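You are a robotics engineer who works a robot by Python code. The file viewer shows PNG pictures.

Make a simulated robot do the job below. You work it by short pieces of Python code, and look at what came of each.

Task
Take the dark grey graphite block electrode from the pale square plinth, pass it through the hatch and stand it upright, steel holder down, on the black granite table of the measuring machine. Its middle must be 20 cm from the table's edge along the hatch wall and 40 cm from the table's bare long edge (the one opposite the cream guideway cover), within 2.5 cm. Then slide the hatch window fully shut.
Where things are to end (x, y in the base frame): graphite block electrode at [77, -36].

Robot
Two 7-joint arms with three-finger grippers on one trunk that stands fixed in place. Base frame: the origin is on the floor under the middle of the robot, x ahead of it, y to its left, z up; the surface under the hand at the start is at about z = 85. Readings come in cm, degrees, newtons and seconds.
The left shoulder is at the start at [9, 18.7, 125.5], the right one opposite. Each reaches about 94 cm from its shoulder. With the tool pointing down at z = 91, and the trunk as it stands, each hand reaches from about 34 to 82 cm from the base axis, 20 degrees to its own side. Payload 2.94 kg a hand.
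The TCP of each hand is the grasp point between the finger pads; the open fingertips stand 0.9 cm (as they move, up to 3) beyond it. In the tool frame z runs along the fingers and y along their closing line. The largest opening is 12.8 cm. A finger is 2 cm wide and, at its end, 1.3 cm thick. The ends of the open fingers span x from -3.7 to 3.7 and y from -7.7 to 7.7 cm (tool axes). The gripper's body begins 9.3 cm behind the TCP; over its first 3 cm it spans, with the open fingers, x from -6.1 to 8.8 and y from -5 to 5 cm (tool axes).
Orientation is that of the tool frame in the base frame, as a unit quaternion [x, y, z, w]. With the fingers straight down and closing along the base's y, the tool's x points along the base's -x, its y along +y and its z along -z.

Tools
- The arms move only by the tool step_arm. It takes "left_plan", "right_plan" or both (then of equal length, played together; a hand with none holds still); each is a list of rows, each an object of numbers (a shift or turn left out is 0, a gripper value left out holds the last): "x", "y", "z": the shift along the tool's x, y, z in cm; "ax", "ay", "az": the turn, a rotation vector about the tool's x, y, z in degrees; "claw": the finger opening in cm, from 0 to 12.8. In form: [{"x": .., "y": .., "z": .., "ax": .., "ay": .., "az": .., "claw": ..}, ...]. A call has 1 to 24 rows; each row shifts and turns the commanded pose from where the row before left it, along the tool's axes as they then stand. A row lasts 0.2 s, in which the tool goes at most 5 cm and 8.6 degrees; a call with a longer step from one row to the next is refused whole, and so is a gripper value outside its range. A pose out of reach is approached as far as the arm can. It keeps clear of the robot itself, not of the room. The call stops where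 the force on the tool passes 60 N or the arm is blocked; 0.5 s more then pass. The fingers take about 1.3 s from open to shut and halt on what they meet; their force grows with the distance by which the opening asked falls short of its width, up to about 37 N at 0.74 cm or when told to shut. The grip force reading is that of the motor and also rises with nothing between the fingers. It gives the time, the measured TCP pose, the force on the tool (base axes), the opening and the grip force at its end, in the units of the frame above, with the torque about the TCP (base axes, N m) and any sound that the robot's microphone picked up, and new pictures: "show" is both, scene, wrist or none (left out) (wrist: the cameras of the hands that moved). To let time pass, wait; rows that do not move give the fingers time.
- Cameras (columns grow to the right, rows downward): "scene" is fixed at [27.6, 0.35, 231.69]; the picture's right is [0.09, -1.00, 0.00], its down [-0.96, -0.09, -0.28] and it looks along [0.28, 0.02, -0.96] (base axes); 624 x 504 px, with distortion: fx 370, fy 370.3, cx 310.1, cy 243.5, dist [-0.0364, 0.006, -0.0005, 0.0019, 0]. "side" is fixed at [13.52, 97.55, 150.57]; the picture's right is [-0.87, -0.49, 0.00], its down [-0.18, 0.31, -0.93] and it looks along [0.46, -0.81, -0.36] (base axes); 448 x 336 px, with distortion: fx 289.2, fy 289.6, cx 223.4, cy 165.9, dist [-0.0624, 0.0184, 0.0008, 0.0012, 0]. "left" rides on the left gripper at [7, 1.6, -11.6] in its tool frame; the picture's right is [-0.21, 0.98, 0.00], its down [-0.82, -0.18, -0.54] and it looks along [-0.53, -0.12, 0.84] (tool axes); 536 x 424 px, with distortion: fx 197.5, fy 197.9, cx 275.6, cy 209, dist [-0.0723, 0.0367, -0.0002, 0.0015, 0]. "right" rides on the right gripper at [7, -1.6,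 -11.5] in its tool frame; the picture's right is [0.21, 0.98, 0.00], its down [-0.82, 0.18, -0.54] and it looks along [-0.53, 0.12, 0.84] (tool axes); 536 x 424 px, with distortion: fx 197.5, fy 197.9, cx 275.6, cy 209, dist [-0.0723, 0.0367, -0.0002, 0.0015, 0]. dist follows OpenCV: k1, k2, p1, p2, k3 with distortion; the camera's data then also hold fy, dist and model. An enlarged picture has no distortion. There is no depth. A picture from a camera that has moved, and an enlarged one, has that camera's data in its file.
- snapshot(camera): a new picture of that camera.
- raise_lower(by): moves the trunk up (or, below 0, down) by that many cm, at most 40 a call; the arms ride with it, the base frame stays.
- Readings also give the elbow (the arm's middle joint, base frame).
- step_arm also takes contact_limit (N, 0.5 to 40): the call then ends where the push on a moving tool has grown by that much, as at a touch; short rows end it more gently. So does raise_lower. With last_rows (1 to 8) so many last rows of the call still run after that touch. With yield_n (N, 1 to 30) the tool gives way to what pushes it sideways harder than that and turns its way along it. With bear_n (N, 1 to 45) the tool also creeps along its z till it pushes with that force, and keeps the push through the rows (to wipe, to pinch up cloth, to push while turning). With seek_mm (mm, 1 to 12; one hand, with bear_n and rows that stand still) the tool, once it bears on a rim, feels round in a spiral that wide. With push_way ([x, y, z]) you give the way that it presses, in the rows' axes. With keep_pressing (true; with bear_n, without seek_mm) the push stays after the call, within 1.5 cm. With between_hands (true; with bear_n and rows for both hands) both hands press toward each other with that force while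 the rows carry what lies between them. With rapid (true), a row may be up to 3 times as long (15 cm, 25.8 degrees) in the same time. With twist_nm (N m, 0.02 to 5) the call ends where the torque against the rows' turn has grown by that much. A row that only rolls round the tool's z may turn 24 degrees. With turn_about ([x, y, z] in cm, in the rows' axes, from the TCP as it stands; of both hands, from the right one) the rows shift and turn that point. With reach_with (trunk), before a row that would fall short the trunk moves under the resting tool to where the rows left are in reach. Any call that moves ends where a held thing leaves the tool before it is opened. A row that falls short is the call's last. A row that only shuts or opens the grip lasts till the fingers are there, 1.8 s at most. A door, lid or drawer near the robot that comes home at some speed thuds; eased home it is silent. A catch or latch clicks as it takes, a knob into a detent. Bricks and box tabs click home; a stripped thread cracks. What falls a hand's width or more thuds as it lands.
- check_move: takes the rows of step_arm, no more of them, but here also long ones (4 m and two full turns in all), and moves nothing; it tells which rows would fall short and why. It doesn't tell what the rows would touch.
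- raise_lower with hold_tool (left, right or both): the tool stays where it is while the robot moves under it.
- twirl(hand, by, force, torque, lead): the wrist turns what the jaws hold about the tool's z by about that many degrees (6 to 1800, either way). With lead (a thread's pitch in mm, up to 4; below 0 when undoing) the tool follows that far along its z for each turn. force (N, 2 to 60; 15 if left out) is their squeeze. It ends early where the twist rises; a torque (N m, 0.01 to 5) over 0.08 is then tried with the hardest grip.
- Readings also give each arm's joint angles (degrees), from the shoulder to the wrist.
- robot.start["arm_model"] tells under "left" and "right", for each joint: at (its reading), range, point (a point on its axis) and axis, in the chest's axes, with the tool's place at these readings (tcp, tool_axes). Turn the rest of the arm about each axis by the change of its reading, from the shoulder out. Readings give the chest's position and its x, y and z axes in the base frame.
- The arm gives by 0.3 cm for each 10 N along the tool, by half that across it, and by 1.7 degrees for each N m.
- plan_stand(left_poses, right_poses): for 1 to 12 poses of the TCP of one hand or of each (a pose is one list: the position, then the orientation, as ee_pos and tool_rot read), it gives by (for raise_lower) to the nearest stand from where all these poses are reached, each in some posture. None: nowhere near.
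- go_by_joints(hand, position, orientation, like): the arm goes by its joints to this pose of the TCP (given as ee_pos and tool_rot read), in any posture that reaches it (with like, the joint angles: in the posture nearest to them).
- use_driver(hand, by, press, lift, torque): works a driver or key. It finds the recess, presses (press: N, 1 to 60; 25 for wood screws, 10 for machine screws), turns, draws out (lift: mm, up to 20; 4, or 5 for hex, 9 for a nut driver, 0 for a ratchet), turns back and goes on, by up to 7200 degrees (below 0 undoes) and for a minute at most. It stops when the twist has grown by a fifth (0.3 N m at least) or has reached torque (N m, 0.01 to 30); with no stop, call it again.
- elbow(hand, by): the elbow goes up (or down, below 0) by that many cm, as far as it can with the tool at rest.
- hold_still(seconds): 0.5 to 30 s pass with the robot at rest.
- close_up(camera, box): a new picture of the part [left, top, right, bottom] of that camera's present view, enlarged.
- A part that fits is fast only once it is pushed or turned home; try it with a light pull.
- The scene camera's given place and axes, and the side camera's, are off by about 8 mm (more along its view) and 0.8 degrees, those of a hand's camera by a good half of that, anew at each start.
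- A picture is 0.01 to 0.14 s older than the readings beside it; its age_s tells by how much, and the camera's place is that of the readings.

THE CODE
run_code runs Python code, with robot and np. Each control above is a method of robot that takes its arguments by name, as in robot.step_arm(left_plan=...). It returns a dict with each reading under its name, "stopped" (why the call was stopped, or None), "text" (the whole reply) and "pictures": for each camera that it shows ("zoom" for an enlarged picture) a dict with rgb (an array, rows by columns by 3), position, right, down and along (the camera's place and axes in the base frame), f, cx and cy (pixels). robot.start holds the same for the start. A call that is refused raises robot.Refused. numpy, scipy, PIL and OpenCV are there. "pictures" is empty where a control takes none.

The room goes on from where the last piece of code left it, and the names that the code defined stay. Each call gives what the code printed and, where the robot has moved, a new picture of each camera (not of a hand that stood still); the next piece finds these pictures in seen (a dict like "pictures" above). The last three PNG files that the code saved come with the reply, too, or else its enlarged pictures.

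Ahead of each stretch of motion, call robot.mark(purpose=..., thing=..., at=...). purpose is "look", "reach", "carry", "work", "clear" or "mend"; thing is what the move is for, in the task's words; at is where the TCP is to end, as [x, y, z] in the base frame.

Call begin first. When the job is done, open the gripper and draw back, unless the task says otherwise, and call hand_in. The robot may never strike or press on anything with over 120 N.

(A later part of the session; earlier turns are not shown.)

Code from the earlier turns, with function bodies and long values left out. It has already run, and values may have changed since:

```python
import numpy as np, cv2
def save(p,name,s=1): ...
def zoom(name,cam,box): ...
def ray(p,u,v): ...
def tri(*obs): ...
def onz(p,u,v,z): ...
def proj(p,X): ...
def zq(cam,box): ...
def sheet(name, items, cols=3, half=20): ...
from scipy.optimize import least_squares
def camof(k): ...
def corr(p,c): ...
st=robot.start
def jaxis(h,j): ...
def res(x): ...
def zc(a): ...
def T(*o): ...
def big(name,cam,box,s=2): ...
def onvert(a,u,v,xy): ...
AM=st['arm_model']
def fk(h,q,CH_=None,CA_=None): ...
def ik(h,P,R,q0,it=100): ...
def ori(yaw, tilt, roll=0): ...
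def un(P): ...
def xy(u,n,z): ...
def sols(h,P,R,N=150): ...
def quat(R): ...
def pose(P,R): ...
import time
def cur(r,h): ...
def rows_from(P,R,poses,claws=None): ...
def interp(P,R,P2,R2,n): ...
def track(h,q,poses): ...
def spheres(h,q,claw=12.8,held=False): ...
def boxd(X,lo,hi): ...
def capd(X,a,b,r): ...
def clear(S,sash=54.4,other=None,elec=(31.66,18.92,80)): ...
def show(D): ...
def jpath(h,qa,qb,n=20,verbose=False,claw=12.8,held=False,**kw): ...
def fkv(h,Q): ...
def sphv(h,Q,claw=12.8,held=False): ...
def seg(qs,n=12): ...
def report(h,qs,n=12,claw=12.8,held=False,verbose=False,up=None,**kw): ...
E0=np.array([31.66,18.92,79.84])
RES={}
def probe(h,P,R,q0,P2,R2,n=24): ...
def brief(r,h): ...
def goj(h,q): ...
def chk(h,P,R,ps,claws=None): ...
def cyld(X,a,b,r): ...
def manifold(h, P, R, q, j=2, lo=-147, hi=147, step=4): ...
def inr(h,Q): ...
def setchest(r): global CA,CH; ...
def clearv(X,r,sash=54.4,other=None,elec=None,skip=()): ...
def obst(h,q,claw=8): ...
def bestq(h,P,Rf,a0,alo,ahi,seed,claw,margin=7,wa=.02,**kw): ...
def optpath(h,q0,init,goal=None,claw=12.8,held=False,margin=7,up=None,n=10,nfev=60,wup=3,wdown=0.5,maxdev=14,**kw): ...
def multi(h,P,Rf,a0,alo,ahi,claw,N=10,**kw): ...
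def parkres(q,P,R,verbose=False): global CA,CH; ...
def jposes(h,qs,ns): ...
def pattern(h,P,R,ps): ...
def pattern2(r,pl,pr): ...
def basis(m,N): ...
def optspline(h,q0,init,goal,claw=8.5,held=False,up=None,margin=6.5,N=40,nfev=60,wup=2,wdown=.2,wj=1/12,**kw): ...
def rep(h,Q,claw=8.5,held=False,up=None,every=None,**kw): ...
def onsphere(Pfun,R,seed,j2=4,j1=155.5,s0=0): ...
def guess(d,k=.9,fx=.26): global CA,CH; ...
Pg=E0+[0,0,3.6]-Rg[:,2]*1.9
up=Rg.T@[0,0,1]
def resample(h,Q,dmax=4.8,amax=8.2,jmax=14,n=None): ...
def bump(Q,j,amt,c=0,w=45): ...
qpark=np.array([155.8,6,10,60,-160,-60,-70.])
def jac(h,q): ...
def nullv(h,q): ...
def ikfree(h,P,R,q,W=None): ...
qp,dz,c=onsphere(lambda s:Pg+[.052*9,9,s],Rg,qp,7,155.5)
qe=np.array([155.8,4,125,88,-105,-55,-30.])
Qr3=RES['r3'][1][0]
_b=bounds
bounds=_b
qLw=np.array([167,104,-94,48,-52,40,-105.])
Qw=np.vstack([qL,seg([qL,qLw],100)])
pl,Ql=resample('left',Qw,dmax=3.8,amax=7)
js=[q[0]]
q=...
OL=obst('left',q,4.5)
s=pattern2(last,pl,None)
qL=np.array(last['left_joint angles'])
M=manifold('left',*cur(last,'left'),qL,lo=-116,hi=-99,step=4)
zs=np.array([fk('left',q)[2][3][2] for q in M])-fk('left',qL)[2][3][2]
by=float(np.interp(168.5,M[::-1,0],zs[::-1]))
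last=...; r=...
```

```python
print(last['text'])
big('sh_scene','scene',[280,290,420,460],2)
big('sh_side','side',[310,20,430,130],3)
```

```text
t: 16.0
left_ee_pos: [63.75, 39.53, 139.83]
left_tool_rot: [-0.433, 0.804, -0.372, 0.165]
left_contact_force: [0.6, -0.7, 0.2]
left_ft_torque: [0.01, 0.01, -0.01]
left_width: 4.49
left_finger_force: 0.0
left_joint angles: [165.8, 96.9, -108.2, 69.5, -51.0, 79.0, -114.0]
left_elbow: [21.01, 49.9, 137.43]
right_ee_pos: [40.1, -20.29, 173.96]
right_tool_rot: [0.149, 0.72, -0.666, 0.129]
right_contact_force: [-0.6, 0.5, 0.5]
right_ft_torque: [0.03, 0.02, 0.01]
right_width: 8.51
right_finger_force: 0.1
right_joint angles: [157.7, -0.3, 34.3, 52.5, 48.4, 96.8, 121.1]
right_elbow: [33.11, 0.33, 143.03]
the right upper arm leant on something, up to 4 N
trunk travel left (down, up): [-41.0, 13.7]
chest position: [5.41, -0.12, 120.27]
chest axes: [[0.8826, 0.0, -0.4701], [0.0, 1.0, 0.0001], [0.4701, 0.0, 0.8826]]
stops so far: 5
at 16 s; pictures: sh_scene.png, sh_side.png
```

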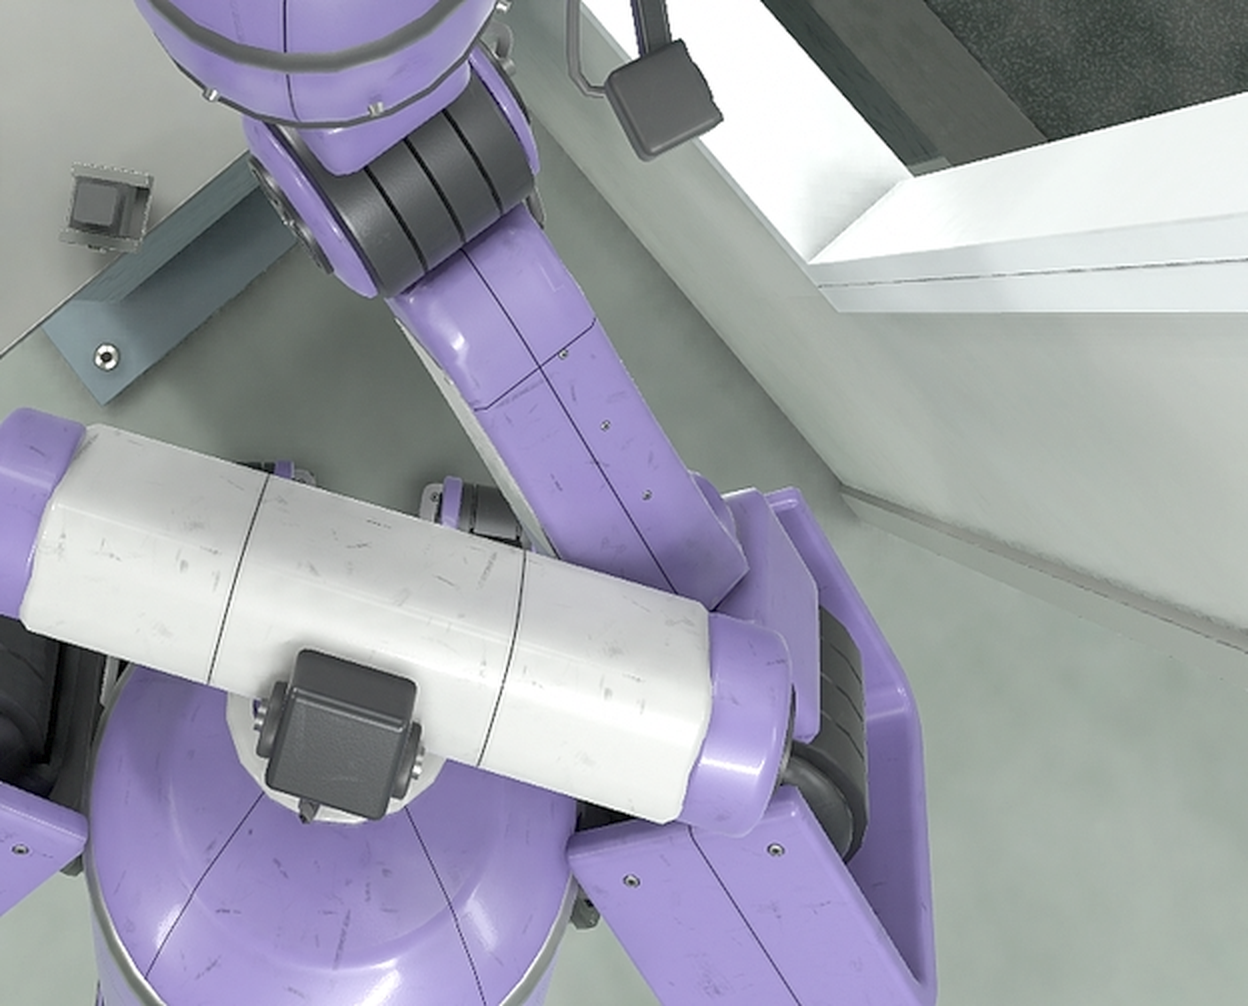

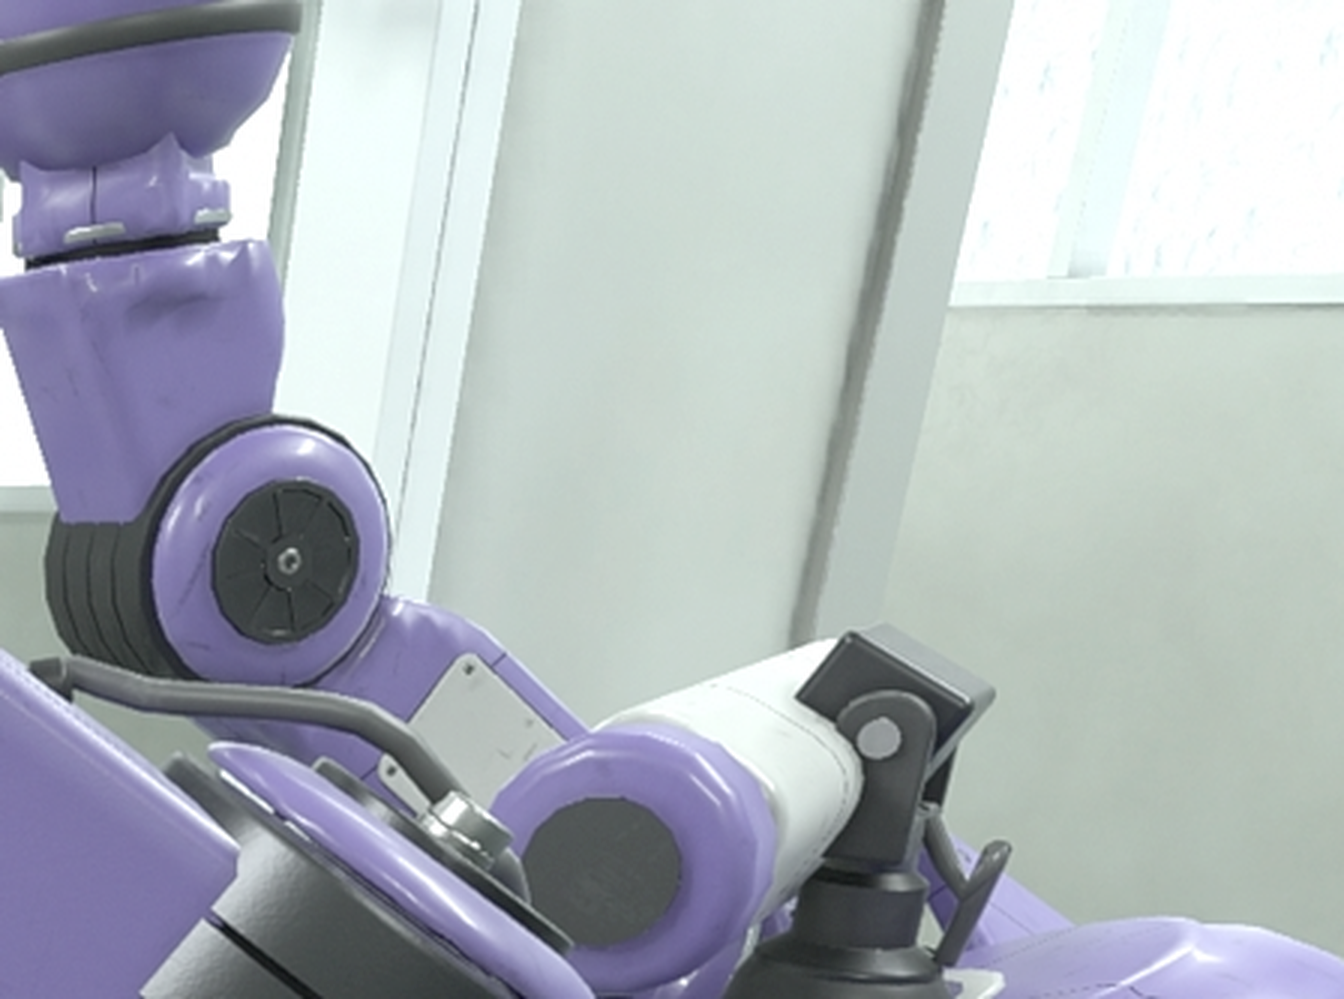

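```python
def nullvv(h,Q):
    N=len(Q); m=AM[h]; R=np.tile(np.eye(3),(N,1,1)); t=np.zeros((N,3)); pts=[]; axs=[]
    for j in range(7):
        p=np.array(m['point'][j]); a=np.array(m['axis'][j]); a=a/np.linalg.norm(a)
        pts.append(R@p+t); axs.append(R@a)
        th=np.radians(Q[:,j]-m['at'][j])[:,None,None]; K=np.array([[0,-a[2],a[1]],[a[2],0,-a[0]],[-a[1],a[0],0]])
        Rj=np.eye(3)+np.sin(th)*K+(1-np.cos(th))*(K@K)
        t=np.einsum('nij,nj->ni',R,p-Rj@p)+t; R=R@Rj
    pts=np.stack(pts,1); axs=np.stack(axs,1)
    J=np.concatenate([np.cross(axs,pts[:,5:6]-pts)/30,axs],2).transpose(0,2,1)
    n=np.stack([(-1)**j*np.linalg.det(np.delete(J,j,2)) for j in range(7)],1)
    return n/np.linalg.norm(n,axis=1,keepdims=True)
def optspline(h,q0,init,goal,claw=8.5,held=False,up=None,margin=6.5,N=50,nfev=60,wup=2,wdown=.1,wj=1/12,wn=2,**kw):
    lo,hi=bounds(h); init=np.clip(np.array(init,float),lo+.01,hi-.01); m=len(init)
    fixed=not callable(goal); B=basis(m+1+fixed,N)
    def C(x): return np.vstack([q0,x.reshape(m,7)]+([goal] if fixed else []))
    def f(x):
        Q=B@C(x); X,r,P,R=sphv(h,Q,claw,held); D=clearv(X,r,**kw); res=[]
        for k,v in D.items():
            if k=='head': v=v[:,4:]-2
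            if k=='lintel': v=v+6
            mg=margin if k not in('elec','table','plinth') else 3
            res.append(np.maximum(mg-v.min(1),0)*2)
        res.append(np.maximum(4-(np.linalg.norm(X[:,8:,None]-X[:,None,:4],axis=3)-r[8:,None]-r[None,:4]).min((1,2)),0))
        res+= [(np.diff(Q,axis=0)*wj).ravel(),(np.diff(P,axis=0)/5).ravel(),(np.diff(R,axis=0)*4).ravel(),(np.diff(P,2,axis=0)/2).ravel()]
        res.append(np.maximum(np.linalg.norm(np.diff(P,axis=0),axis=1)-6.5,0)*5)
        res.append((nullvv(h,(Q[1:]+Q[:-1])/2)*np.diff(Q,axis=0)).sum(1)*wn)
        res.append((((R@up)-[0,0,1])*wup).ravel() if up is not None else (R[:,2,2]+1)*wdown)
        if not fixed: res.append(goal(Q[-1],P[-1],R[-1]))
        return np.concatenate(res)
    s=least_squares(f,init.ravel(),bounds=(np.tile(lo,m),np.tile(hi,m)),max_nfev=nfev,x_scale=30)
    c=C(s.x); return basis(len(c),400)@c,s.cost,c
def bounds(h,j2lo=None):
    rg=np.array(AM[h]['range'],float); lo=rg[:,0]+12; hi=rg[:,1]-12; lo[3]=45; hi[3]=140; lo[2]=-142; hi[2]=142; lo[5]=-104; hi[5]=100
    if h=='right': lo[0],hi[0]=155.4,156.6; lo[1],hi[1]=2,7
    else: lo[0],hi[0]=157,167; lo[1]=45
    return lo,hi
def simik(h,q,ps):
    out=[]
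    for p,R_ in ps: q=ikfree(h,p,R_,q); out.append(q.copy())
    return np.array(out)
qR=np.array(last['right_joint angles']); qL=np.array(last['left_joint angles'])
qLw=np.array([167,104,-98,48,-52,40,-105.]); OL=obst('left',qLw,4.5); t0=time.time()
def resam(Q,m): return Q[np.linspace(0,399,m+2).astype(int)[1:-1]]
o=optspline('right',qR,resam(Qr3,5),qp,other=OL,elec=E0,nfev=50); RES['r4']=o; print(round(o[1]),time.time()-t0); rep('right',o[0],other=OL,elec=E0,every=40)
print(simik('right',qR,resample('right',o[0],n=100)[0])[4::5,:2].T.round(0))
o=optspline('right',qp,resam(RES['c3'][0],6),qe,other=OL,claw=5,held=True,up=up,nfev=50); RES['c4']=o; print(round(o[1]),time.time()-t0); rep('right',o[0],5,True,up,other=OL,every=33)
print(simik('right',qp,resample('right',o[0],n=100)[0])[4::5,:2].T.round(0))
```

```text
40 2.9691855907440186
len 192.0 turn 367 {'jamb': (7.0, 18), 'lintel': (7.2, 16), 'plinth': (6.0, 14), 'elec': (2.9, 14), 'head': (8.3, 1), 'other': (6.0, 14)}
    [158.  -0.  34.  52.  48.  97. 121.] [ 40. -20. 174.] [-0.01 -1.   -0.08]  {'jamb': 7.0}
    [156.   2.  16.  48.  39.  69. 127.] [ 33.  -8. 189.] [-0.31 -0.74  0.6 ]  {}
    [155.   5.  -4.  49.  33.  43. 140.] [ 26.  12. 194.] [-0.46 -0.12  0.88]  {}
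    [155.   6. -22.  54.  32.  14. 151.] [ 26.  31. 189.] [-0.32  0.48  0.82]  {}
    [155.   7. -37.  61.  35. -15. 154.] [ 31.  45. 176.] [0.02 0.85 0.53]  {}
    [155.   7. -51.  65.  36. -38. 150.] [ 39.  51. 161.] [0.38 0.9  0.21]  {'other': 6.8}
    [155.   7. -67.  66.  31. -49. 141.] [ 48.  51. 151.] [0.64 0.76 0.1 ]  {'other': 6.0}
    [155.   7. -82.  68.  23. -48. 128.] [ 53.  50. 144.] [0.69 0.71 0.13]  {}
    [155.   7. -97.  77.  15. -37. 115.] [ 50.  52. 130.] [ 0.53  0.85 -0.02]  {}
    [ 155.    7. -111.   94.   14.  -22.  107.] [ 42.  47. 108.] [ 0.24  0.84 -0.48]  {}
    [ 156.    7. -124.  117.   24.  -16.  111.] [32. 27. 89.] [ 0.03  0.5  -0.87]  {'plinth': 6.0, 'elec': 2.9}
[[157. 156. 156. 155. 155. 155. 155. 156. 156. 156. 156. 156. 155. 155.
  155. 155. 155. 155. 155. 155.]
 [  1.   2.   3.   4.   5.   6.   6.   7.   7.   7.   7.   7.   7.   7.
    7.   7.   7.   7.   7.   7.]]
764 6.61014723777771
len 286.0 turn 630 {'jamb': (6.8, 8), 'lintel': (-8.1, 19), 'plinth': (2.4, 19), 'head': (7.4, 1), 'other': (4.8, 19)}
    [ 156.    7. -124.  117.   24.  -16.  111.] [32. 27. 89.] [ 0.03  0.5  -0.87] tilt 0 {'plinth': 2.5}
    [ 155.    4. -122.  110.   14.  -73.  113.] [ 50.  33. 105.] [ 0.75  0.63 -0.17] tilt 57 {'other': 7.2}
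    [ 155.    4. -102.   82.   36.  -85.  115.] [ 58.  37. 125.] [0.98 0.2  0.02] tilt 61 {'head': 7.4}
    [155.   5. -76.  60.  60. -76.  96.] [ 57.  41. 135.] [ 0.85  0.3  -0.43] tilt 37 {}
    [155.   6. -53.  52.  75. -60.  63.] [ 48.  49. 148.] [ 0.46  0.79 -0.41] tilt 41 {}
    [156.   6. -33.  54.  80. -41.  47.] [ 36.  48. 166.] [0.1  0.99 0.04] tilt 67 {}
    [156.   5. -18.  59.  74. -25.  63.] [ 28.  40. 182.] [-0.11  0.86  0.49] tilt 97 {}
    [156.   4.  -1.  64.  52. -12.  75.] [ 24.  24. 194.] [-0.18  0.52  0.84] tilt 120 {}
    [156.   3.  23.  68.  10.  -5.  50.] [ 30.   0. 201.] [-0.09  0.04  1.  ] tilt 147 {}
    [156.   3.  51.  70. -40.  -7.  11.] [ 46. -22. 196.] [ 0.23 -0.37  0.9 ] tilt 137 {'jamb': 6.8, 'lintel': -5.4}
    [156.   2.  75.  74. -78. -23.  13.] [ 64. -37. 177.] [ 0.63 -0.65  0.43] tilt 92 {}
    [156.   2.  94.  81. -97. -48.  42.] [ 72. -42. 149.] [ 0.71 -0.61 -0.34] tilt 59 {}
    [ 156.    4.  122.   88. -104.  -56.  -16.] [ 73. -34. 120.] [ 0.5  -0.26 -0.83] tilt 8 {}
    [ 156.    4.  125.   88. -105.  -55.  -30.] [ 73. -33. 118.] [ 0.48 -0.23 -0.85] tilt 2 {}
[[155. 156. 156. 156. 157. 158. 158. 158. 157. 156. 156. 156. 155. 154.
  150. 149. 147. 143. 140. 137.]
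 [  5.   3.   3.   4.   6.   7.   9.  11.  10.   5.   4.   4.   4.   4.
    6.   5.   3.   1.  -1.  -3.]]
at 16 s; pictures: none, as the robot has not moved
```

```python
t0=time.time(); P,R=cur(last,'right'); P0,R0,_=fkv('right',qR); print(P-P0[0])
def rel(ps): return [(P+p-P0[0],r_@R0[0].T@R) for p,r_ in ps]
for j,amts in((0,(1.5,3,6,-3,-6,-12)),(1,(-3,-6,6,12))):
  for amt in amts:
    for n in(24,6,1):
        b=qR.copy(); b[j]+=amt
        print('joint',j+1,amt,n,pattern2(last,None,rel(jposes('right',[qR,b],[n])[0])),round(time.time()-t0))
```

```text
[-0.08  0.13 -0.09]
joint 1 1.5 24 r:........................ 0
joint 1 1.5 6 r:...... 0
joint 1 1.5 1 r:. 1
joint 1 3 24 r:........................ 1
joint 1 3 6 r:...x..  meet the robot's body short by 0.5 cm and 0.0 degrees 1
joint 1 3 1 r:x  meet the robot's body short by 1.0 cm and 1.0 degrees 1
joint 1 6 24 r:...............x........  meet the robot's body short by 0.3 cm and 0.0 degrees 2
joint 1 6 6 r:xxxxxx  meet the robot's body short by 0.9 cm and 1.0 degrees 2
joint 1 6 1 r:x  meet the robot's body short by 4.1 cm and 4.0 degrees 3
joint 1 -3 24 r:........................ 3
joint 1 -3 6 r:...... 3
joint 1 -3 1 r:x  meet the robot's body short by 0.9 cm and 1.0 degrees 3
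joint 1 -6 24 r:...................x....  meet the robot's body short by 0.3 cm and 0.0 degrees 4
joint 1 -6 6 r:..xxxx  meet the robot's body short by 0.9 cm and 1.0 degrees 4
joint 1 -6 1 r:x  meet the robot's body short by 4.1 cm and 4.0 degrees 4
joint 1 -12 24 r:......xxxxxxxxxxxxxxxxxx  meet the robot's body short by 0.4 cm and 0.0 degrees 5
joint 1 -12 6 r:.xxxxx  meet the robot's body short by 1.9 cm and 2.0 degrees 5
joint 1 -12 1 r:x  meet the robot's body short by 10.0 cm and 10.0 degrees 6
joint 2 -3 24 r:........................ 6
joint 2 -3 6 r:...... 6
joint 2 -3 1 r:. 6
joint 2 -6 24 r:........................ 6
joint 2 -6 6 r:....xx  meet the robot's body short by 0.4 cm and 0.0 degrees 7
joint 2 -6 1 r:x  meet the robot's body short by 1.4 cm and 1.0 degrees 7
joint 2 6 24 r:........................ 7
joint 2 6 6 r:...... 7
joint 2 6 1 r:. 7
joint 2 12 24 r:........................ 8
joint 2 12 6 r:...... 8
joint 2 12 1 r:. 8
at 16 s; pictures: scene, side
```

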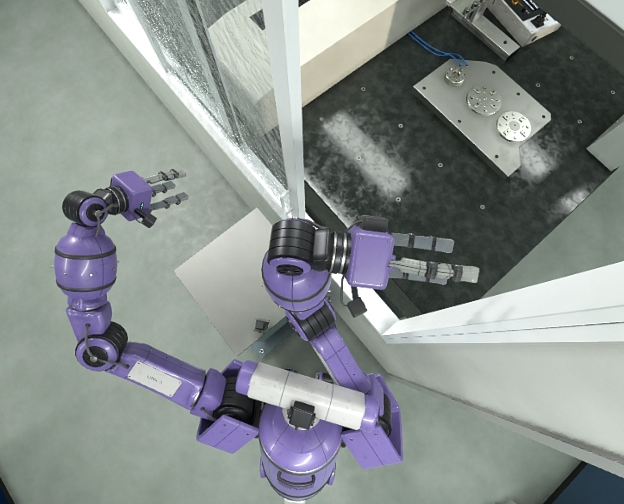

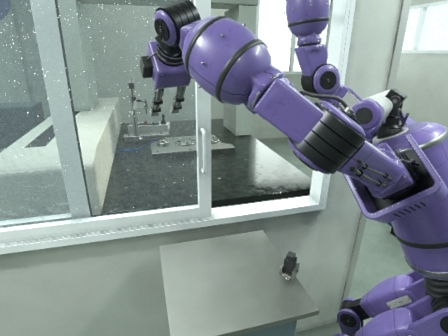

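```python
Q4=RES['r4'][0]; k=int(np.argmax(Q4[:,2]<-8)); rep('right',Q4[:k],other=obst('left',qL,4.5))
pr,Qn=resample('right',Q4[:k+1],dmax=4.5,amax=8); print(simik('right',qR,pr).round(1))
s=pattern2(last,None,pr); print(s); assert 'x' not in s
robot.mark(purpose='reach',thing='graphite block electrode',at=[round(float(v),1) for v in Pg])
r=robot.step_arm(right_plan=rows_from(*cur(last,'right'),pr)); last=r; setchest(r); brief(r,'right'); print(Qn[-1]); k4=k
```

```text
len 47.0 turn 97 {'jamb': (7.0, 18), 'lintel': (7.2, 16)}
[[157.3   0.1  31.6  51.4  46.8  92.2 121. ]
 [157.    0.6  28.8  50.4  45.3  87.7 121.3]
 [156.7   1.   25.9  49.6  43.7  83.3 122. ]
 [156.4   1.4  22.9  48.9  42.2  78.8 123. ]
 [156.2   1.8  19.8  48.4  40.6  74.4 124.4]
 [156.    2.3  16.6  48.1  39.2  70.  126.1]
 [155.8   2.7  13.3  47.9  37.8  65.6 128.1]
 [155.7   3.1   9.9  47.8  36.4  61.1 130.2]
 [155.6   3.5   6.4  48.   35.2  56.5 132.6]
 [155.5   4.    2.8  48.3  34.1  51.8 135.1]
 [155.5   4.4  -0.8  48.7  33.1  46.9 137.8]
 [155.4   4.7  -4.5  49.3  32.3  41.9 140.4]
 [155.4   5.1  -8.2  50.1  31.6  36.5 143.1]]
r:...........x.  meet the robot's body short by 3.9 cm and 7.0 degrees
Traceback (most recent call last):
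  File "code78", line 4, in <module>
    s=pattern2(last,None,pr); print(s); assert 'x' not in s
                                               ^^^^^^^^^^^^
AssertionError
at 16 s; pictures: scene, side
```

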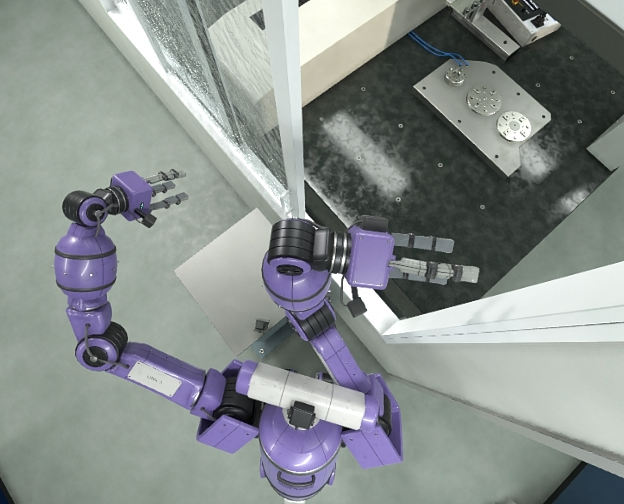

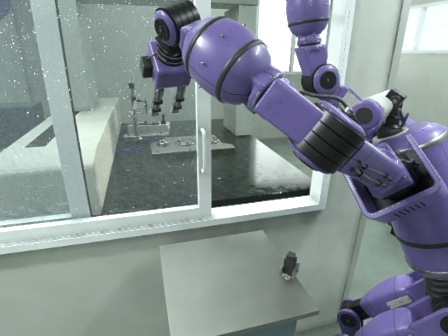

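```python
Qw=np.vstack([qL,seg([qL,qLw],100)]); pl,Ql=resample('left',Qw,dmax=4,amax=7.5); print(len(pl),simik('left',qL,pl)[:,0].round(1))
t0=time.time(); good=None
for j3e in(-50,-48,-52,-46,-44):
    k=int(np.argmax(Q4[:,2]<j3e)); pr,Qn=resample('right',Q4[:k+1],dmax=4.85,amax=8.4)
    if len(pr)>24: print(j3e,len(pr)); continue
    pll=(pl+[pl[-1]]*24)[:len(pr)]
    s=pattern2(last,pll,pr); print(j3e,s,round(time.time()-t0))
    if 'x' not in s: good=(k,pr,Qn,pll); break
if good:
    Qll=np.vstack([Ql]+[Ql[-1]]*24)
    print('arms',[round(float(clearv(*sphv('right',Qn[i],8.5)[:2],other=obst('left',Qll[i],4.5))['other'].min())) for i in range(len(pr))])
```

```text
10 [166.1 166.5 166.9 167.3 167.7 168.1 168.5 168.9 169.4 169.8]
-50 l:.......................  r:.........x...xxxxxxx.xx  meet the robot's body short by 3.0 cm and 6.0 degrees 1
-48 l:.......................  r:..........x............  meet the robot's body short by 4.1 cm and 8.0 degrees 2
-52 l:........................  r:.........x..............  meet the robot's body short by 3.7 cm and 7.0 degrees 3
-46 l:......................  r:..........x...........  meet the robot's body short by 4.2 cm and 8.0 degrees 4
-44 l:.....................  r:..........xxx...xxxxx  meet the robot's body short by 3.3 cm and 6.0 degrees 5
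at 16 s; pictures: scene, side
```

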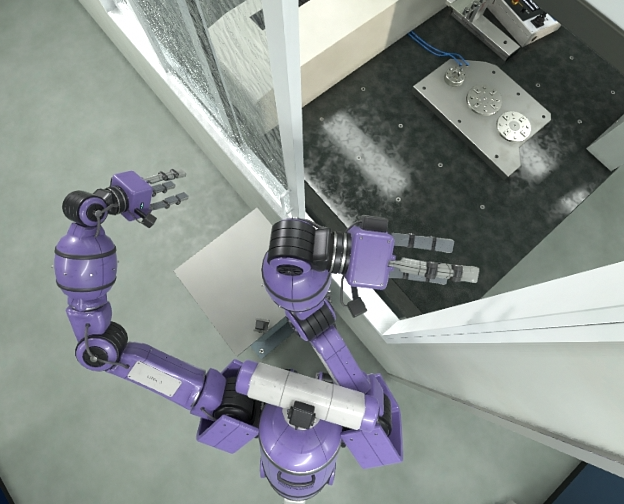

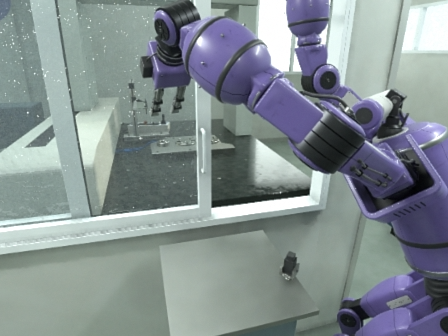

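```python
qLw=np.array([166,104,-101,48,-52,40,-105.])
Qw=np.vstack([qL,seg([qL,qLw],100)]); pl,Ql=resample('left',Qw,dmax=4,amax=7.5); print(len(pl),simik('left',qL,pl)[:,0].round(1))
t0=time.time(); good=None
for b1 in(.5,.9,1.3):
  for j3e in(-52,-48):
    Q5=bump(Q4,0,b1,-3,20); Q5[0]=Q4[0]
    k=int(np.argmax(Q5[:,2]<j3e)); pr,Qn=resample('right',Q5[:k+1],dmax=4.85,amax=8.4)
    if len(pr)>24: continue
    pll=(pl+[pl[-1]]*24)[:len(pr)]
    s=pattern2(last,pll,pr); print(b1,j3e,s,round(time.time()-t0))
    if 'x' not in s: good=(k,pr,Qn,pll); break
  if good: break
if good:
    Qll=np.vstack([Ql]+[Ql[-1]]*24)
    c=[round(float(clearv(*sphv('right',Qn[i],8.5)[:2],other=obst('left',Qll[i],4.5))['other'].min())) for i in range(len(pr))]; print('arms',c); rep('right',Q5,other=obst('left',qLw,4.5))
    assert min(c)>=5
    robot.mark(purpose='reach',thing='graphite block electrode',at=[round(float(v),1) for v in Pg])
    r=robot.step_arm(left_plan=rows_from(*cur(last,'left'),pll),right_plan=rows_from(*cur(last,'right'),pr)); last=r; setchest(r); brief(r,'right'); print(Qn[-1]); print(r['left_joint angles'])
```

```text
10 [165.9 166.1 166.3 166.4 166.6 166.8 167.  167.3 167.5 167.7]
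0.5 -52 l:........................  r:........................ 1
arms [15, 16, 16, 16, 16, 16, 16, 16, 16, 16, 16, 17, 17, 17, 17, 17, 17, 17, 17, 17, 14, 10, 8, 7]
len 192.0 turn 367 {'jamb': (7.0, 18), 'lintel': (7.2, 16), 'plinth': (6.0, 14), 'head': (8.3, 1), 'other': (6.2, 14)}
t 18.3 stopped stopped in row 10 (left hand): the arm was blocked (arm near the robot's body); the commanded pose is now the measured one
  ee_pos [28.67, 0.44, 192.6]
  tool_rot [-0.249, -0.226, 0.934, -0.118]
  contact_force [0.1, -0.8, -0.3]
  ft_torque [-0.05, 0.01, -0.02]
  width 8.51
  finger_force 0.1
  joint angles [156.5, 3.9, 5.7, 46.8, 36.7, 57.8, 132.2]
  elbow [33.97, -1.0, 143.79]
  chest [5.61, -0.15, 120.15] {"left joints allow a turn about the tool's z of": [0.0, -280.0], "right joints allow a turn about the tool's z of": [40.0, -70.0], 'stops so far': 6, 'stopped in row 10 (left hand)': "the arm was blocked (arm near the robot's body); the commanded pose is now the measured one"}
[155.44   6.97 -52.03  65.27  36.29 -38.8  149.49]
[159.7, 102.9, -94.6, 51.2, -53.3, 47.0, -105.9]
at 18 s; pictures: scene, right, left, side
```

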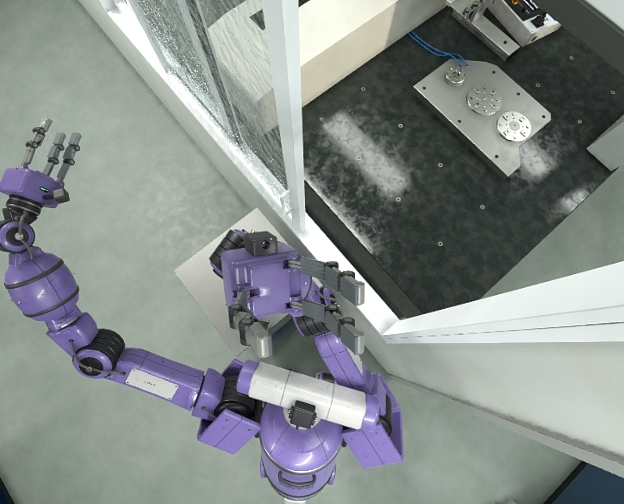

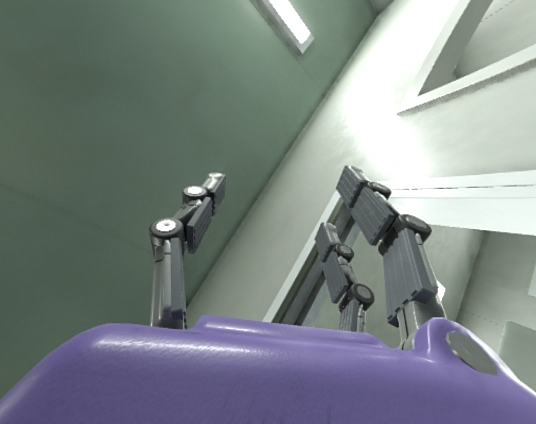

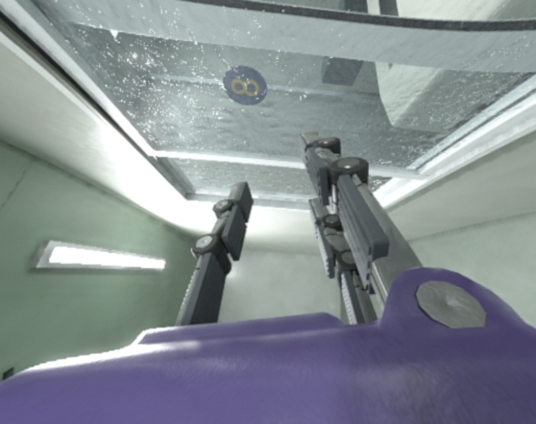

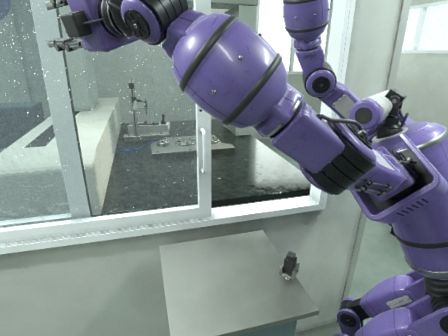

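```python
qR=np.array(last['right_joint angles']); qL=np.array(last['left_joint angles']); OL=obst('left',qL,4.5)
k=int(np.argmax(Q4[:,2]<qR[2])); ini=Q4[np.linspace(k,399,7).astype(int)[1:-1]]
o=optspline('right',qR,ini,qp,other=OL,elec=E0,nfev=50); RES['r5']=o; Q5=o[0]; rep('right',Q5,other=OL,elec=E0,every=40)
t0=time.time()
for dm in(4.8,4.5,4.2):
    pr,Qn=resample('right',Q5,dmax=dm,amax=dm*1.72); print(len(pr),pattern2(last,None,pr[:24]),Qn[23].round(0),round(time.time()-t0))
```

```text
len 158.0 turn 301 {'plinth': (5.9, 14), 'elec': (2.8, 14), 'head': (7.3, 1), 'other': (4.3, 16)}
    [156.   4.   6.  47.  37.  58. 132.] [ 29.   0. 193.] [-0.41 -0.48  0.77]  {}
    [156.   6. -17.  53.  33.  24. 148.] [ 25.  25. 191.] [-0.41  0.29  0.86]  {}
    [155.   7. -29.  58.  35.  -5. 153.] [ 29.  40. 183.] [-0.11  0.73  0.68]  {}
    [155.   7. -37.  63.  35. -28. 153.] [ 34.  46. 173.] [0.19 0.88 0.43]  {}
    [155.   7. -46.  65.  31. -43. 150.] [ 40.  48. 165.] [0.45 0.85 0.27]  {}
    [155.   7. -56.  67.  24. -52. 144.] [ 45.  48. 159.] [0.62 0.75 0.23]  {'other': 6.0}
    [155.   7. -70.  69.  18. -54. 136.] [ 49.  49. 152.] [0.68 0.69 0.25]  {'head': 7.4, 'other': 4.9}
    [155.   7. -85.  73.  14. -49. 125.] [ 50.  51. 143.] [0.64 0.75 0.2 ]  {'other': 6.0}
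    [155.   7. -98.  79.  13. -35. 115.] [ 48.  53. 128.] [ 0.47  0.88 -0.06]  {}
    [ 155.    7. -111.   93.   16.  -19.  108.] [ 42.  47. 107.] [ 0.22  0.84 -0.51]  {}
    [ 156.    7. -124.  117.   24.  -16.  111.] [32. 27. 89.] [ 0.03  0.5  -0.87]  {'plinth': 5.9, 'elec': 2.8, 'other': 7.4}
40 r:........xxxxxxxxxxxxxxxx  meet the robot's body short by 0.9 cm and 2.0 degrees [155.   7. -79.  71.  15. -52. 129.] 1
43 r:.........xxxxxxxxxxxxxxx  meet the robot's body short by 2.7 cm and 5.0 degrees [155.   7. -72.  69.  17. -54. 134.] 2
46 r:..........xxxxxxxxxxxxxx  meet the robot's body short by 3.4 cm and 7.0 degrees [155.   7. -65.  68.  20. -54. 139.] 3
at 18 s; pictures: scene, side
```

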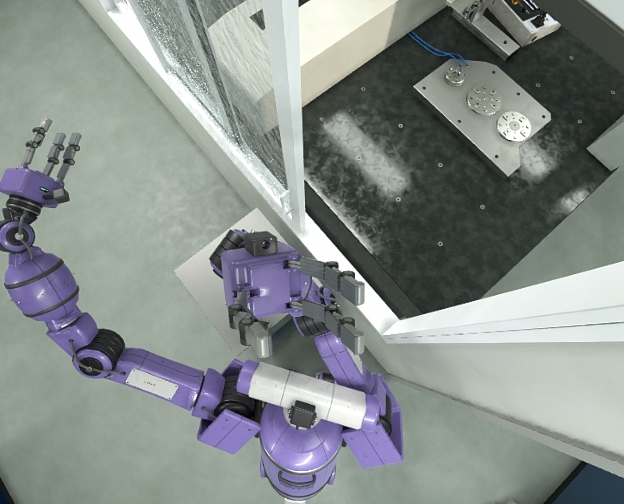

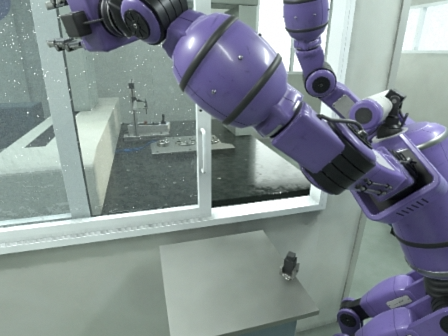

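```python
def prof(Q,j1t,j2t,j3a,j3b):
    Q=Q.copy(); w=np.clip((Q[:,2]-j3a)/(j3b-j3a),0,1); e=np.clip((Q[:,2]+85)/(-123+85),0,1)
    Q[:,0]=Q[0,0]+(j1t-Q[0,0])*w; Q[:,1]=Q[0,1]+(j2t-Q[0,1])*w+(Q[-1,1]-j2t)*e; return Q
t0=time.time()
for j1t in(155.4,154.7):
    for j2t in(0,2,4):
        Q6=prof(Q5,j1t,j2t,0,-30); pr,Qn=resample('right',Q6,dmax=4.8,amax=8.3)
        print(j1t,j2t,pattern2(last,None,pr[:24]),round(time.time()-t0))
print(Qn[:24,2].round(0))
```

```text
155.4 0 r:.........xxxxxxxxxxxxxxx  meet the robot's body short by 4.0 cm and 7.0 degrees 1
155.4 2 r:.........xxxxxxxxxxxxxxx  meet the robot's body short by 3.8 cm and 7.0 degrees 2
155.4 4 r:........xxxxxxxxxxxxxxxx  meet the robot's body short by 2.0 cm and 4.0 degrees 3
154.7 0 r:.........xxxxxxxxxxxxxxx  meet the robot's body short by 3.4 cm and 6.0 degrees 4
154.7 2 r:.........xxxxxxxxxxxxxxx  meet the robot's body short by 4.2 cm and 8.0 degrees 4
154.7 4 r:........xxxxxxxxxxxxxxxx  meet the robot's body short by 3.2 cm and 6.0 degrees 5
[  2.  -2.  -6. -10. -13. -17. -20. -23. -26. -29. -31. -34. -37. -39.
 -42. -46. -49. -53. -57. -61. -65. -69. -73. -78.]
at 18 s; pictures: scene, side
```

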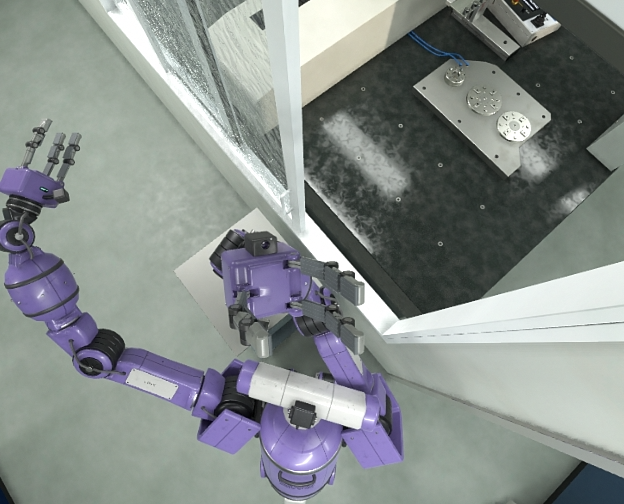

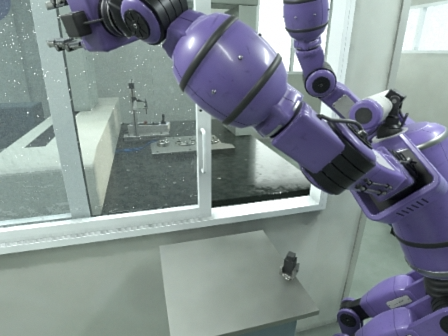

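```python
t0=time.time(); cands=[]
for j2t in(3,5,7):
    Q6=prof(Q5,155.4,j2t,0,-30)
    for dm in(4.9,4.7,4.6,4.4):
        pr,Qn=resample('right',Q6,dmax=dm,amax=min(8.5,dm*1.75)); s=pattern2(last,None,pr[:24])
        print(j2t,dm,s[:27],Qn[6:11,5].round(0),round(time.time()-t0))
        if 'x' not in s: cands.append((Q6,pr,Qn))
```

```text
3 4.9 r:.........xxxxxxxxxxxxxxx  [ 17.  10.   2.  -5. -13.] 1
3 4.7 r:.........xxxxxxxxxxxxxxx  [ 19.  12.   4.  -3. -11.] 2
3 4.6 r:.........xxxxxxxxxxxxxxx  [20. 13.  6. -1. -9.] 3
3 4.4 r:.........xxxxxxxxxxxxxxx  [22. 16.  9.  2. -5.] 4
5 4.9 r:........xxxxxxxxxxxxxxxx  [ 16.   8.   1.  -7. -15.] 5
5 4.7 r:.........xxxxxxxxxxxxxxx  [ 17.  10.   2.  -5. -13.] 6
5 4.6 r:.........xxxxxxxxxxxxxxx  [ 18.  11.   4.  -3. -11.] 7
5 4.4 r:.........xxxxxxxxxxxxxxx  [20. 14.  7.  0. -7.] 7
7 4.9 r:........xxxxxxxxxxxxxxxx  [ 15.   8.  -0.  -8. -16.] 8
7 4.7 r:........xxxxxxxxxxxxxxxx  [ 16.   9.   2.  -6. -14.] 9
7 4.6 r:.........xxxxxxxxxxxxxxx  [ 18.  10.   3.  -4. -12.] 10
7 4.4 r:.........xxxxxxxxxxxxxxx  [20. 13.  6. -1. -8.] 11
at 18 s; pictures: scene, side
```

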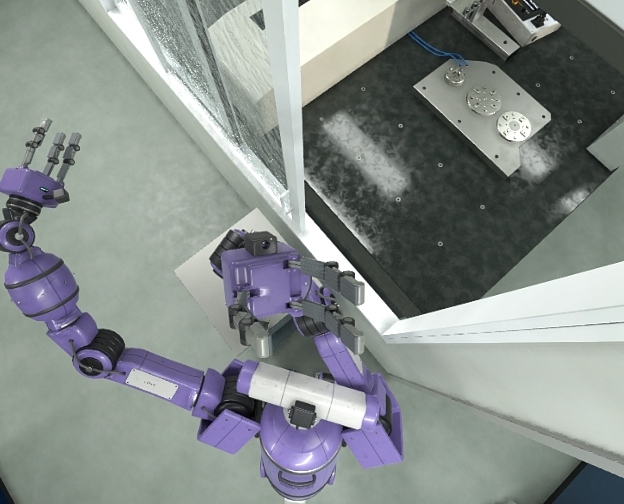

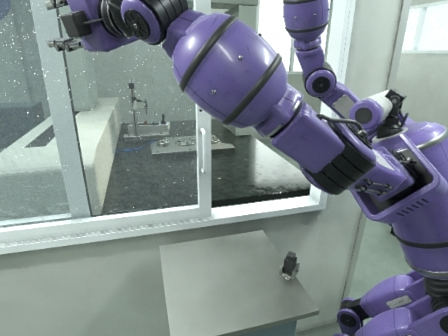

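```python
t0=time.time()
def poly(qs,n=400):
    qs=np.array(qs,float); return basis(len(qs),n)@qs if len(qs)>3 else np.vstack([qs[0],seg(list(qs),n//(len(qs)-1))])
for nm,qs in {'no flip':[qR,[155.6,4,-70,62,37,30,110]],
              'flip at top':[qR,[156.3,4,-5,55,35,-40,110],[155.6,4,-50,62,35,-50,100]],
              'flip -15 j7 100':[qR,[156,4,-15,55,35,0,100],[155.6,4,-50,62,35,-50,100]],
              'flip -30 j7 100':[qR,[155.8,4,-30,58,35,0,100],[155.6,4,-65,66,35,-50,100]],
              'flip -45 j7 100':[qR,[155.8,4,-45,58,35,0,100],[155.6,4,-65,66,35,-40,100]]}.items():
    pr,Qn=resample('right',poly(qs),dmax=4.8,amax=8.3); print(nm,pattern2(last,None,pr[:24]),round(time.time()-t0)); print(Qn[:24,[2,5]].T.round(0).astype(int).tolist())
```

```text
no flip r:................ 0
[[1, -4, -9, -14, -19, -24, -29, -34, -38, -43, -48, -52, -57, -61, -66, -70], [56, 54, 52, 50, 49, 47, 45, 43, 42, 40, 38, 37, 35, 33, 32, 30]]
flip at top r:.................... 1
[[5, 4, 3, 2, 1, 1, 0, -1, -2, -3, -4, -4, -7, -13, -19, -25, -32, -38, -44, -50], [50, 42, 34, 26, 19, 11, 3, -4, -12, -20, -27, -35, -40, -42, -43, -45, -46, -47, -49, -50]]
flip -15 j7 100 r:.........xxxx...xx  meet the robot's body short by 4.2 cm and 7.0 degrees 1
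[[3, 1, -1, -4, -6, -8, -10, -12, -15, -18, -22, -26, -30, -34, -38, -42, -46, -50], [51, 45, 38, 32, 25, 19, 13, 7, 1, -5, -10, -16, -21, -27, -33, -39, -44, -50]]
flip -30 j7 100 r:.........xxxxxxxxxx  meet the robot's body short by 1.7 cm and 3.0 degrees 2
[[2, -2, -5, -9, -12, -16, -19, -23, -26, -29, -33, -37, -41, -45, -49, -53, -57, -61, -65], [52, 46, 40, 34, 28, 23, 17, 12, 7, 1, -4, -10, -15, -21, -27, -32, -38, -44, -50]]
flip -45 j7 100 r:............xxxxxx  meet the robot's body short by 4.7 cm and 8.0 degrees 3
[[1, -3, -7, -12, -16, -20, -24, -28, -32, -36, -40, -44, -48, -51, -55, -58, -62, -65], [53, 48, 43, 38, 33, 29, 24, 19, 15, 10, 5, 1, -6, -13, -20, -26, -33, -40]]
at 18 s; pictures: scene, side
```

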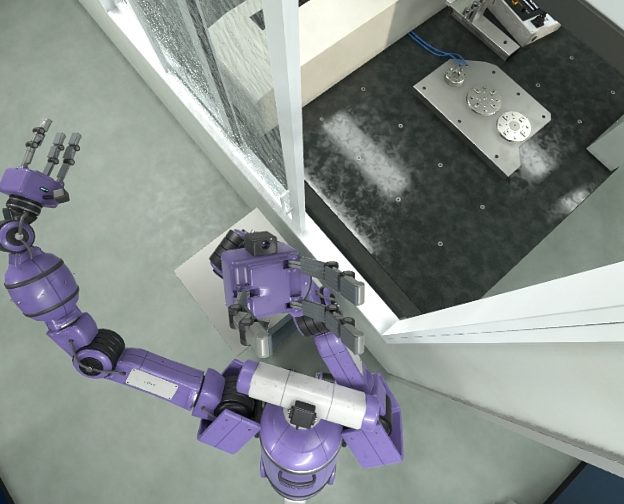

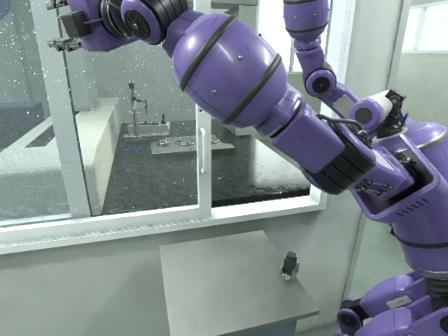

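```python
def swivel(h,q):
    pts=fk(h,q)[2]; s,e,w=pts[1],pts[3],pts[5]; a=(w-s)/np.linalg.norm(w-s); v=e-s-((e-s)@a)*a
    d=np.array([0,0,-1.])+a[2]*a; d/=np.linalg.norm(d); return round(np.degrees(np.arctan2(np.cross(a,d)@v,d@v)),1)
DATA=[('left',[156.4,61.8,-86.6,73.6,-56.6,115.3,-128.8],[155.1,67.4,-85.3,73.1,-57.5,114.4,-128.4],1.6),
('left',[163.5,67.4,-100.1,73.4,-51.3,109.1,-132.3],[160.7,96.8,-102.3,70.7,-52.7,82.1,-113.6],7.7),
('left',[160.6,96.7,-102.1,70.8,-52.8,82.1,-113.5],[159.8,97.2,-100.0,69.4,-53.1,80.4,-113.0],.6),
('left',[165.8,96.9,-108.2,69.5,-51.0,79.0,-114.0],[159.7,102.9,-94.6,51.2,-53.3,47.0,-105.9],8.5),
('right',[154.5,0.4,119.1,93.3,62.8,87.2,124.5],[155.3,0.1,109.8,88.8,59.1,93.0,126.4],1.6),
('right',[157.7,-0.3,34.3,52.5,48.4,96.8,121.1],[156.5,3.9,5.7,46.8,36.7,57.8,132.2],8.5)]
for h,a,b,n in DATA:
    a=np.array(a);b=np.array(b); q=simik(h,a,jposes(h,[a,b],[20])[0])[-1]; nv=nullv(h,b)
    rg=np.array(st['arm_model'][h]['range'],float); rg[0]=[-66,170]; x=((a+b)/2-rg.mean(1))/(np.diff(rg)[:,0]/2)
    print(h,'swivel',swivel(h,a),swivel(h,b),'minnorm',swivel(h,q),'drift/row',(((b-q)@nv)/n).round(2),'limit pull',[(-(np.sign(x)*np.abs(x)**p)@nv).round(2) for p in(1,3,9)])
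qa=qR.copy(); qa[0]-=6; print(pattern2(last,None,jposes('right',[qR,qa],[24])[0]))
```

```text
left swivel 99.5 93.9 minnorm 94.7 drift/row -0.98 limit pull [np.float64(-0.59), np.float64(-0.24), np.float64(0.12)]
left swivel 103.7 80.6 minnorm 80.4 drift/row 0.14 limit pull [np.float64(-0.98), np.float64(-0.69), np.float64(-0.32)]
left swivel 80.6 78.6 minnorm 79.1 drift/row -3.33 limit pull [np.float64(-0.98), np.float64(-0.68), np.float64(-0.29)]
left swivel 81.2 64.8 minnorm 66.8 drift/row -1.43 limit pull [np.float64(-1.05), np.float64(-0.76), np.float64(-0.37)]
right swivel 110.9 104.2 minnorm 107.9 drift/row -3.54 limit pull [np.float64(-0.43), np.float64(-0.39), np.float64(-0.15)]
right swivel 7.2 -29.5 minnorm -28.4 drift/row -0.2 limit pull [np.float64(-0.16), np.float64(-0.14), np.float64(-0.03)]
r:.....xxxxxxxx.x.xxxxxx..  meet the robot's body short by 0.3 cm and 0.0 degrees
at 18 s; pictures: scene, side
```

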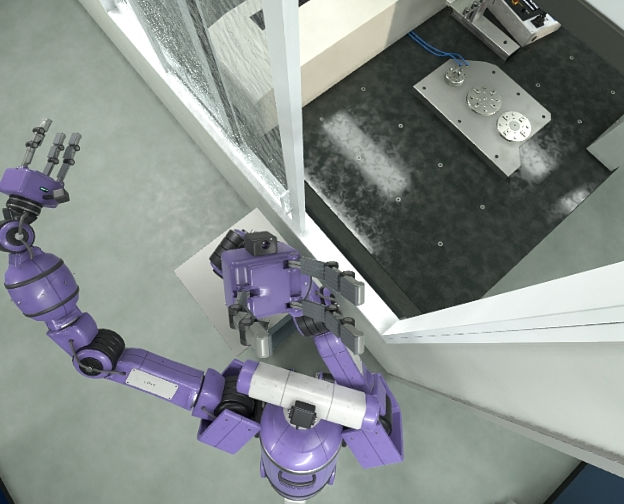

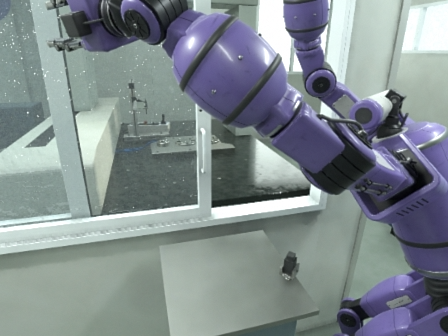

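```python
from scipy.ndimage import gaussian_filter1d
t0=time.time()
qm=np.array([156.3,4,-6,54,35,-32,118.])
o=optspline('right',qm,[[156,5,-25,60,35,-50,125],[156,6,-55,66,28,-56,130],[155.6,6,-85,73,18,-50,122],[155.5,7,-110,92,16,-22,110]],qp,other=OL,elec=E0,nfev=50,wn=1,margin=7)
Qa=np.vstack([qR,seg([qR,qm],150),o[0][1:]]); Qa=np.vstack([qR,resample('right',Qa,n=399)[1]])
pad=np.vstack([2*Qa[0]-Qa[40:0:-1],Qa,2*Qa[-1]-Qa[-2:-42:-1]]); Q6=gaussian_filter1d(pad,10,axis=0)[40:-40]
rep('right',Q6,other=OL,elec=E0,every=40)
cands=[]
for dm in(4.9,4.7,4.5):
    pr,Qn=resample('right',Q6,dmax=dm,amax=min(8.5,dm*1.75)); s=pattern2(last,None,pr[:24]); k=pr[:12]+pr[::-1][:len(pr)-12][::3][::-1]
    print(dm,len(pr),s[:27],pattern2(last,None,k[:24]),round(time.time()-t0))
    if 'x' not in s: cands.append((pr,Qn))
```

```text
len 158.0 turn 349 {'plinth': (5.9, 14), 'elec': (2.8, 14), 'head': (7.3, 1), 'other': (4.4, 14)}
    [156.   4.   6.  47.  37.  58. 132.] [ 29.   0. 193.] [-0.41 -0.48  0.77]  {}
    [156.   4.   1.  50.  36.  21. 126.] [ 31.  15. 197.] [-0.22  0.09  0.97]  {}
    [156.   4.  -4.  53.  35. -15. 121.] [ 36.  29. 192.] [0.09 0.61 0.79]  {}
    [156.   5.  -6.  56.  52. -43. 117.] [ 37.  35. 183.] [0.18 0.89 0.41]  {}
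    [156.   6. -24.  62.  43. -56. 118.] [ 40.  41. 172.] [0.44 0.88 0.16]  {}
    [156.   6. -45.  65.  20. -58. 119.] [ 45.  44. 166.] [0.67 0.68 0.3 ]  {}
    [156.   7. -70.  69.   5. -56. 116.] [ 48.  48. 157.] [0.65 0.63 0.42]  {'head': 7.4, 'other': 5.3}
    [156.   7. -94.  74.   2. -48. 106.] [ 52.  51. 140.] [0.58 0.77 0.27]  {}
    [ 155.    7. -109.   83.    3.  -30.   98.] [ 50.  50. 119.] [ 0.42  0.89 -0.17]  {}
    [ 155.    7. -117.   99.   10.  -19.  102.] [ 42.  42. 101.] [ 0.21  0.77 -0.6 ]  {}
    [ 156.    7. -124.  117.   24.  -16.  111.] [32. 27. 89.] [ 0.03  0.5  -0.87]  {'plinth': 5.9, 'elec': 2.8, 'other': 7.4}
4.9 43 r:........................ r:.................xxxxxx  meet the robot's body short by 7.0 cm and 15.0 degrees 5
4.7 45 r:........................ r:.................x.....  meet the robot's body short by 1.3 cm and 3.0 degrees 6
4.5 47 r:........................ r:.................xx.....  meet the robot's body short by 4.4 cm and 12.0 degrees 7
at 18 s; pictures: scene, side
```

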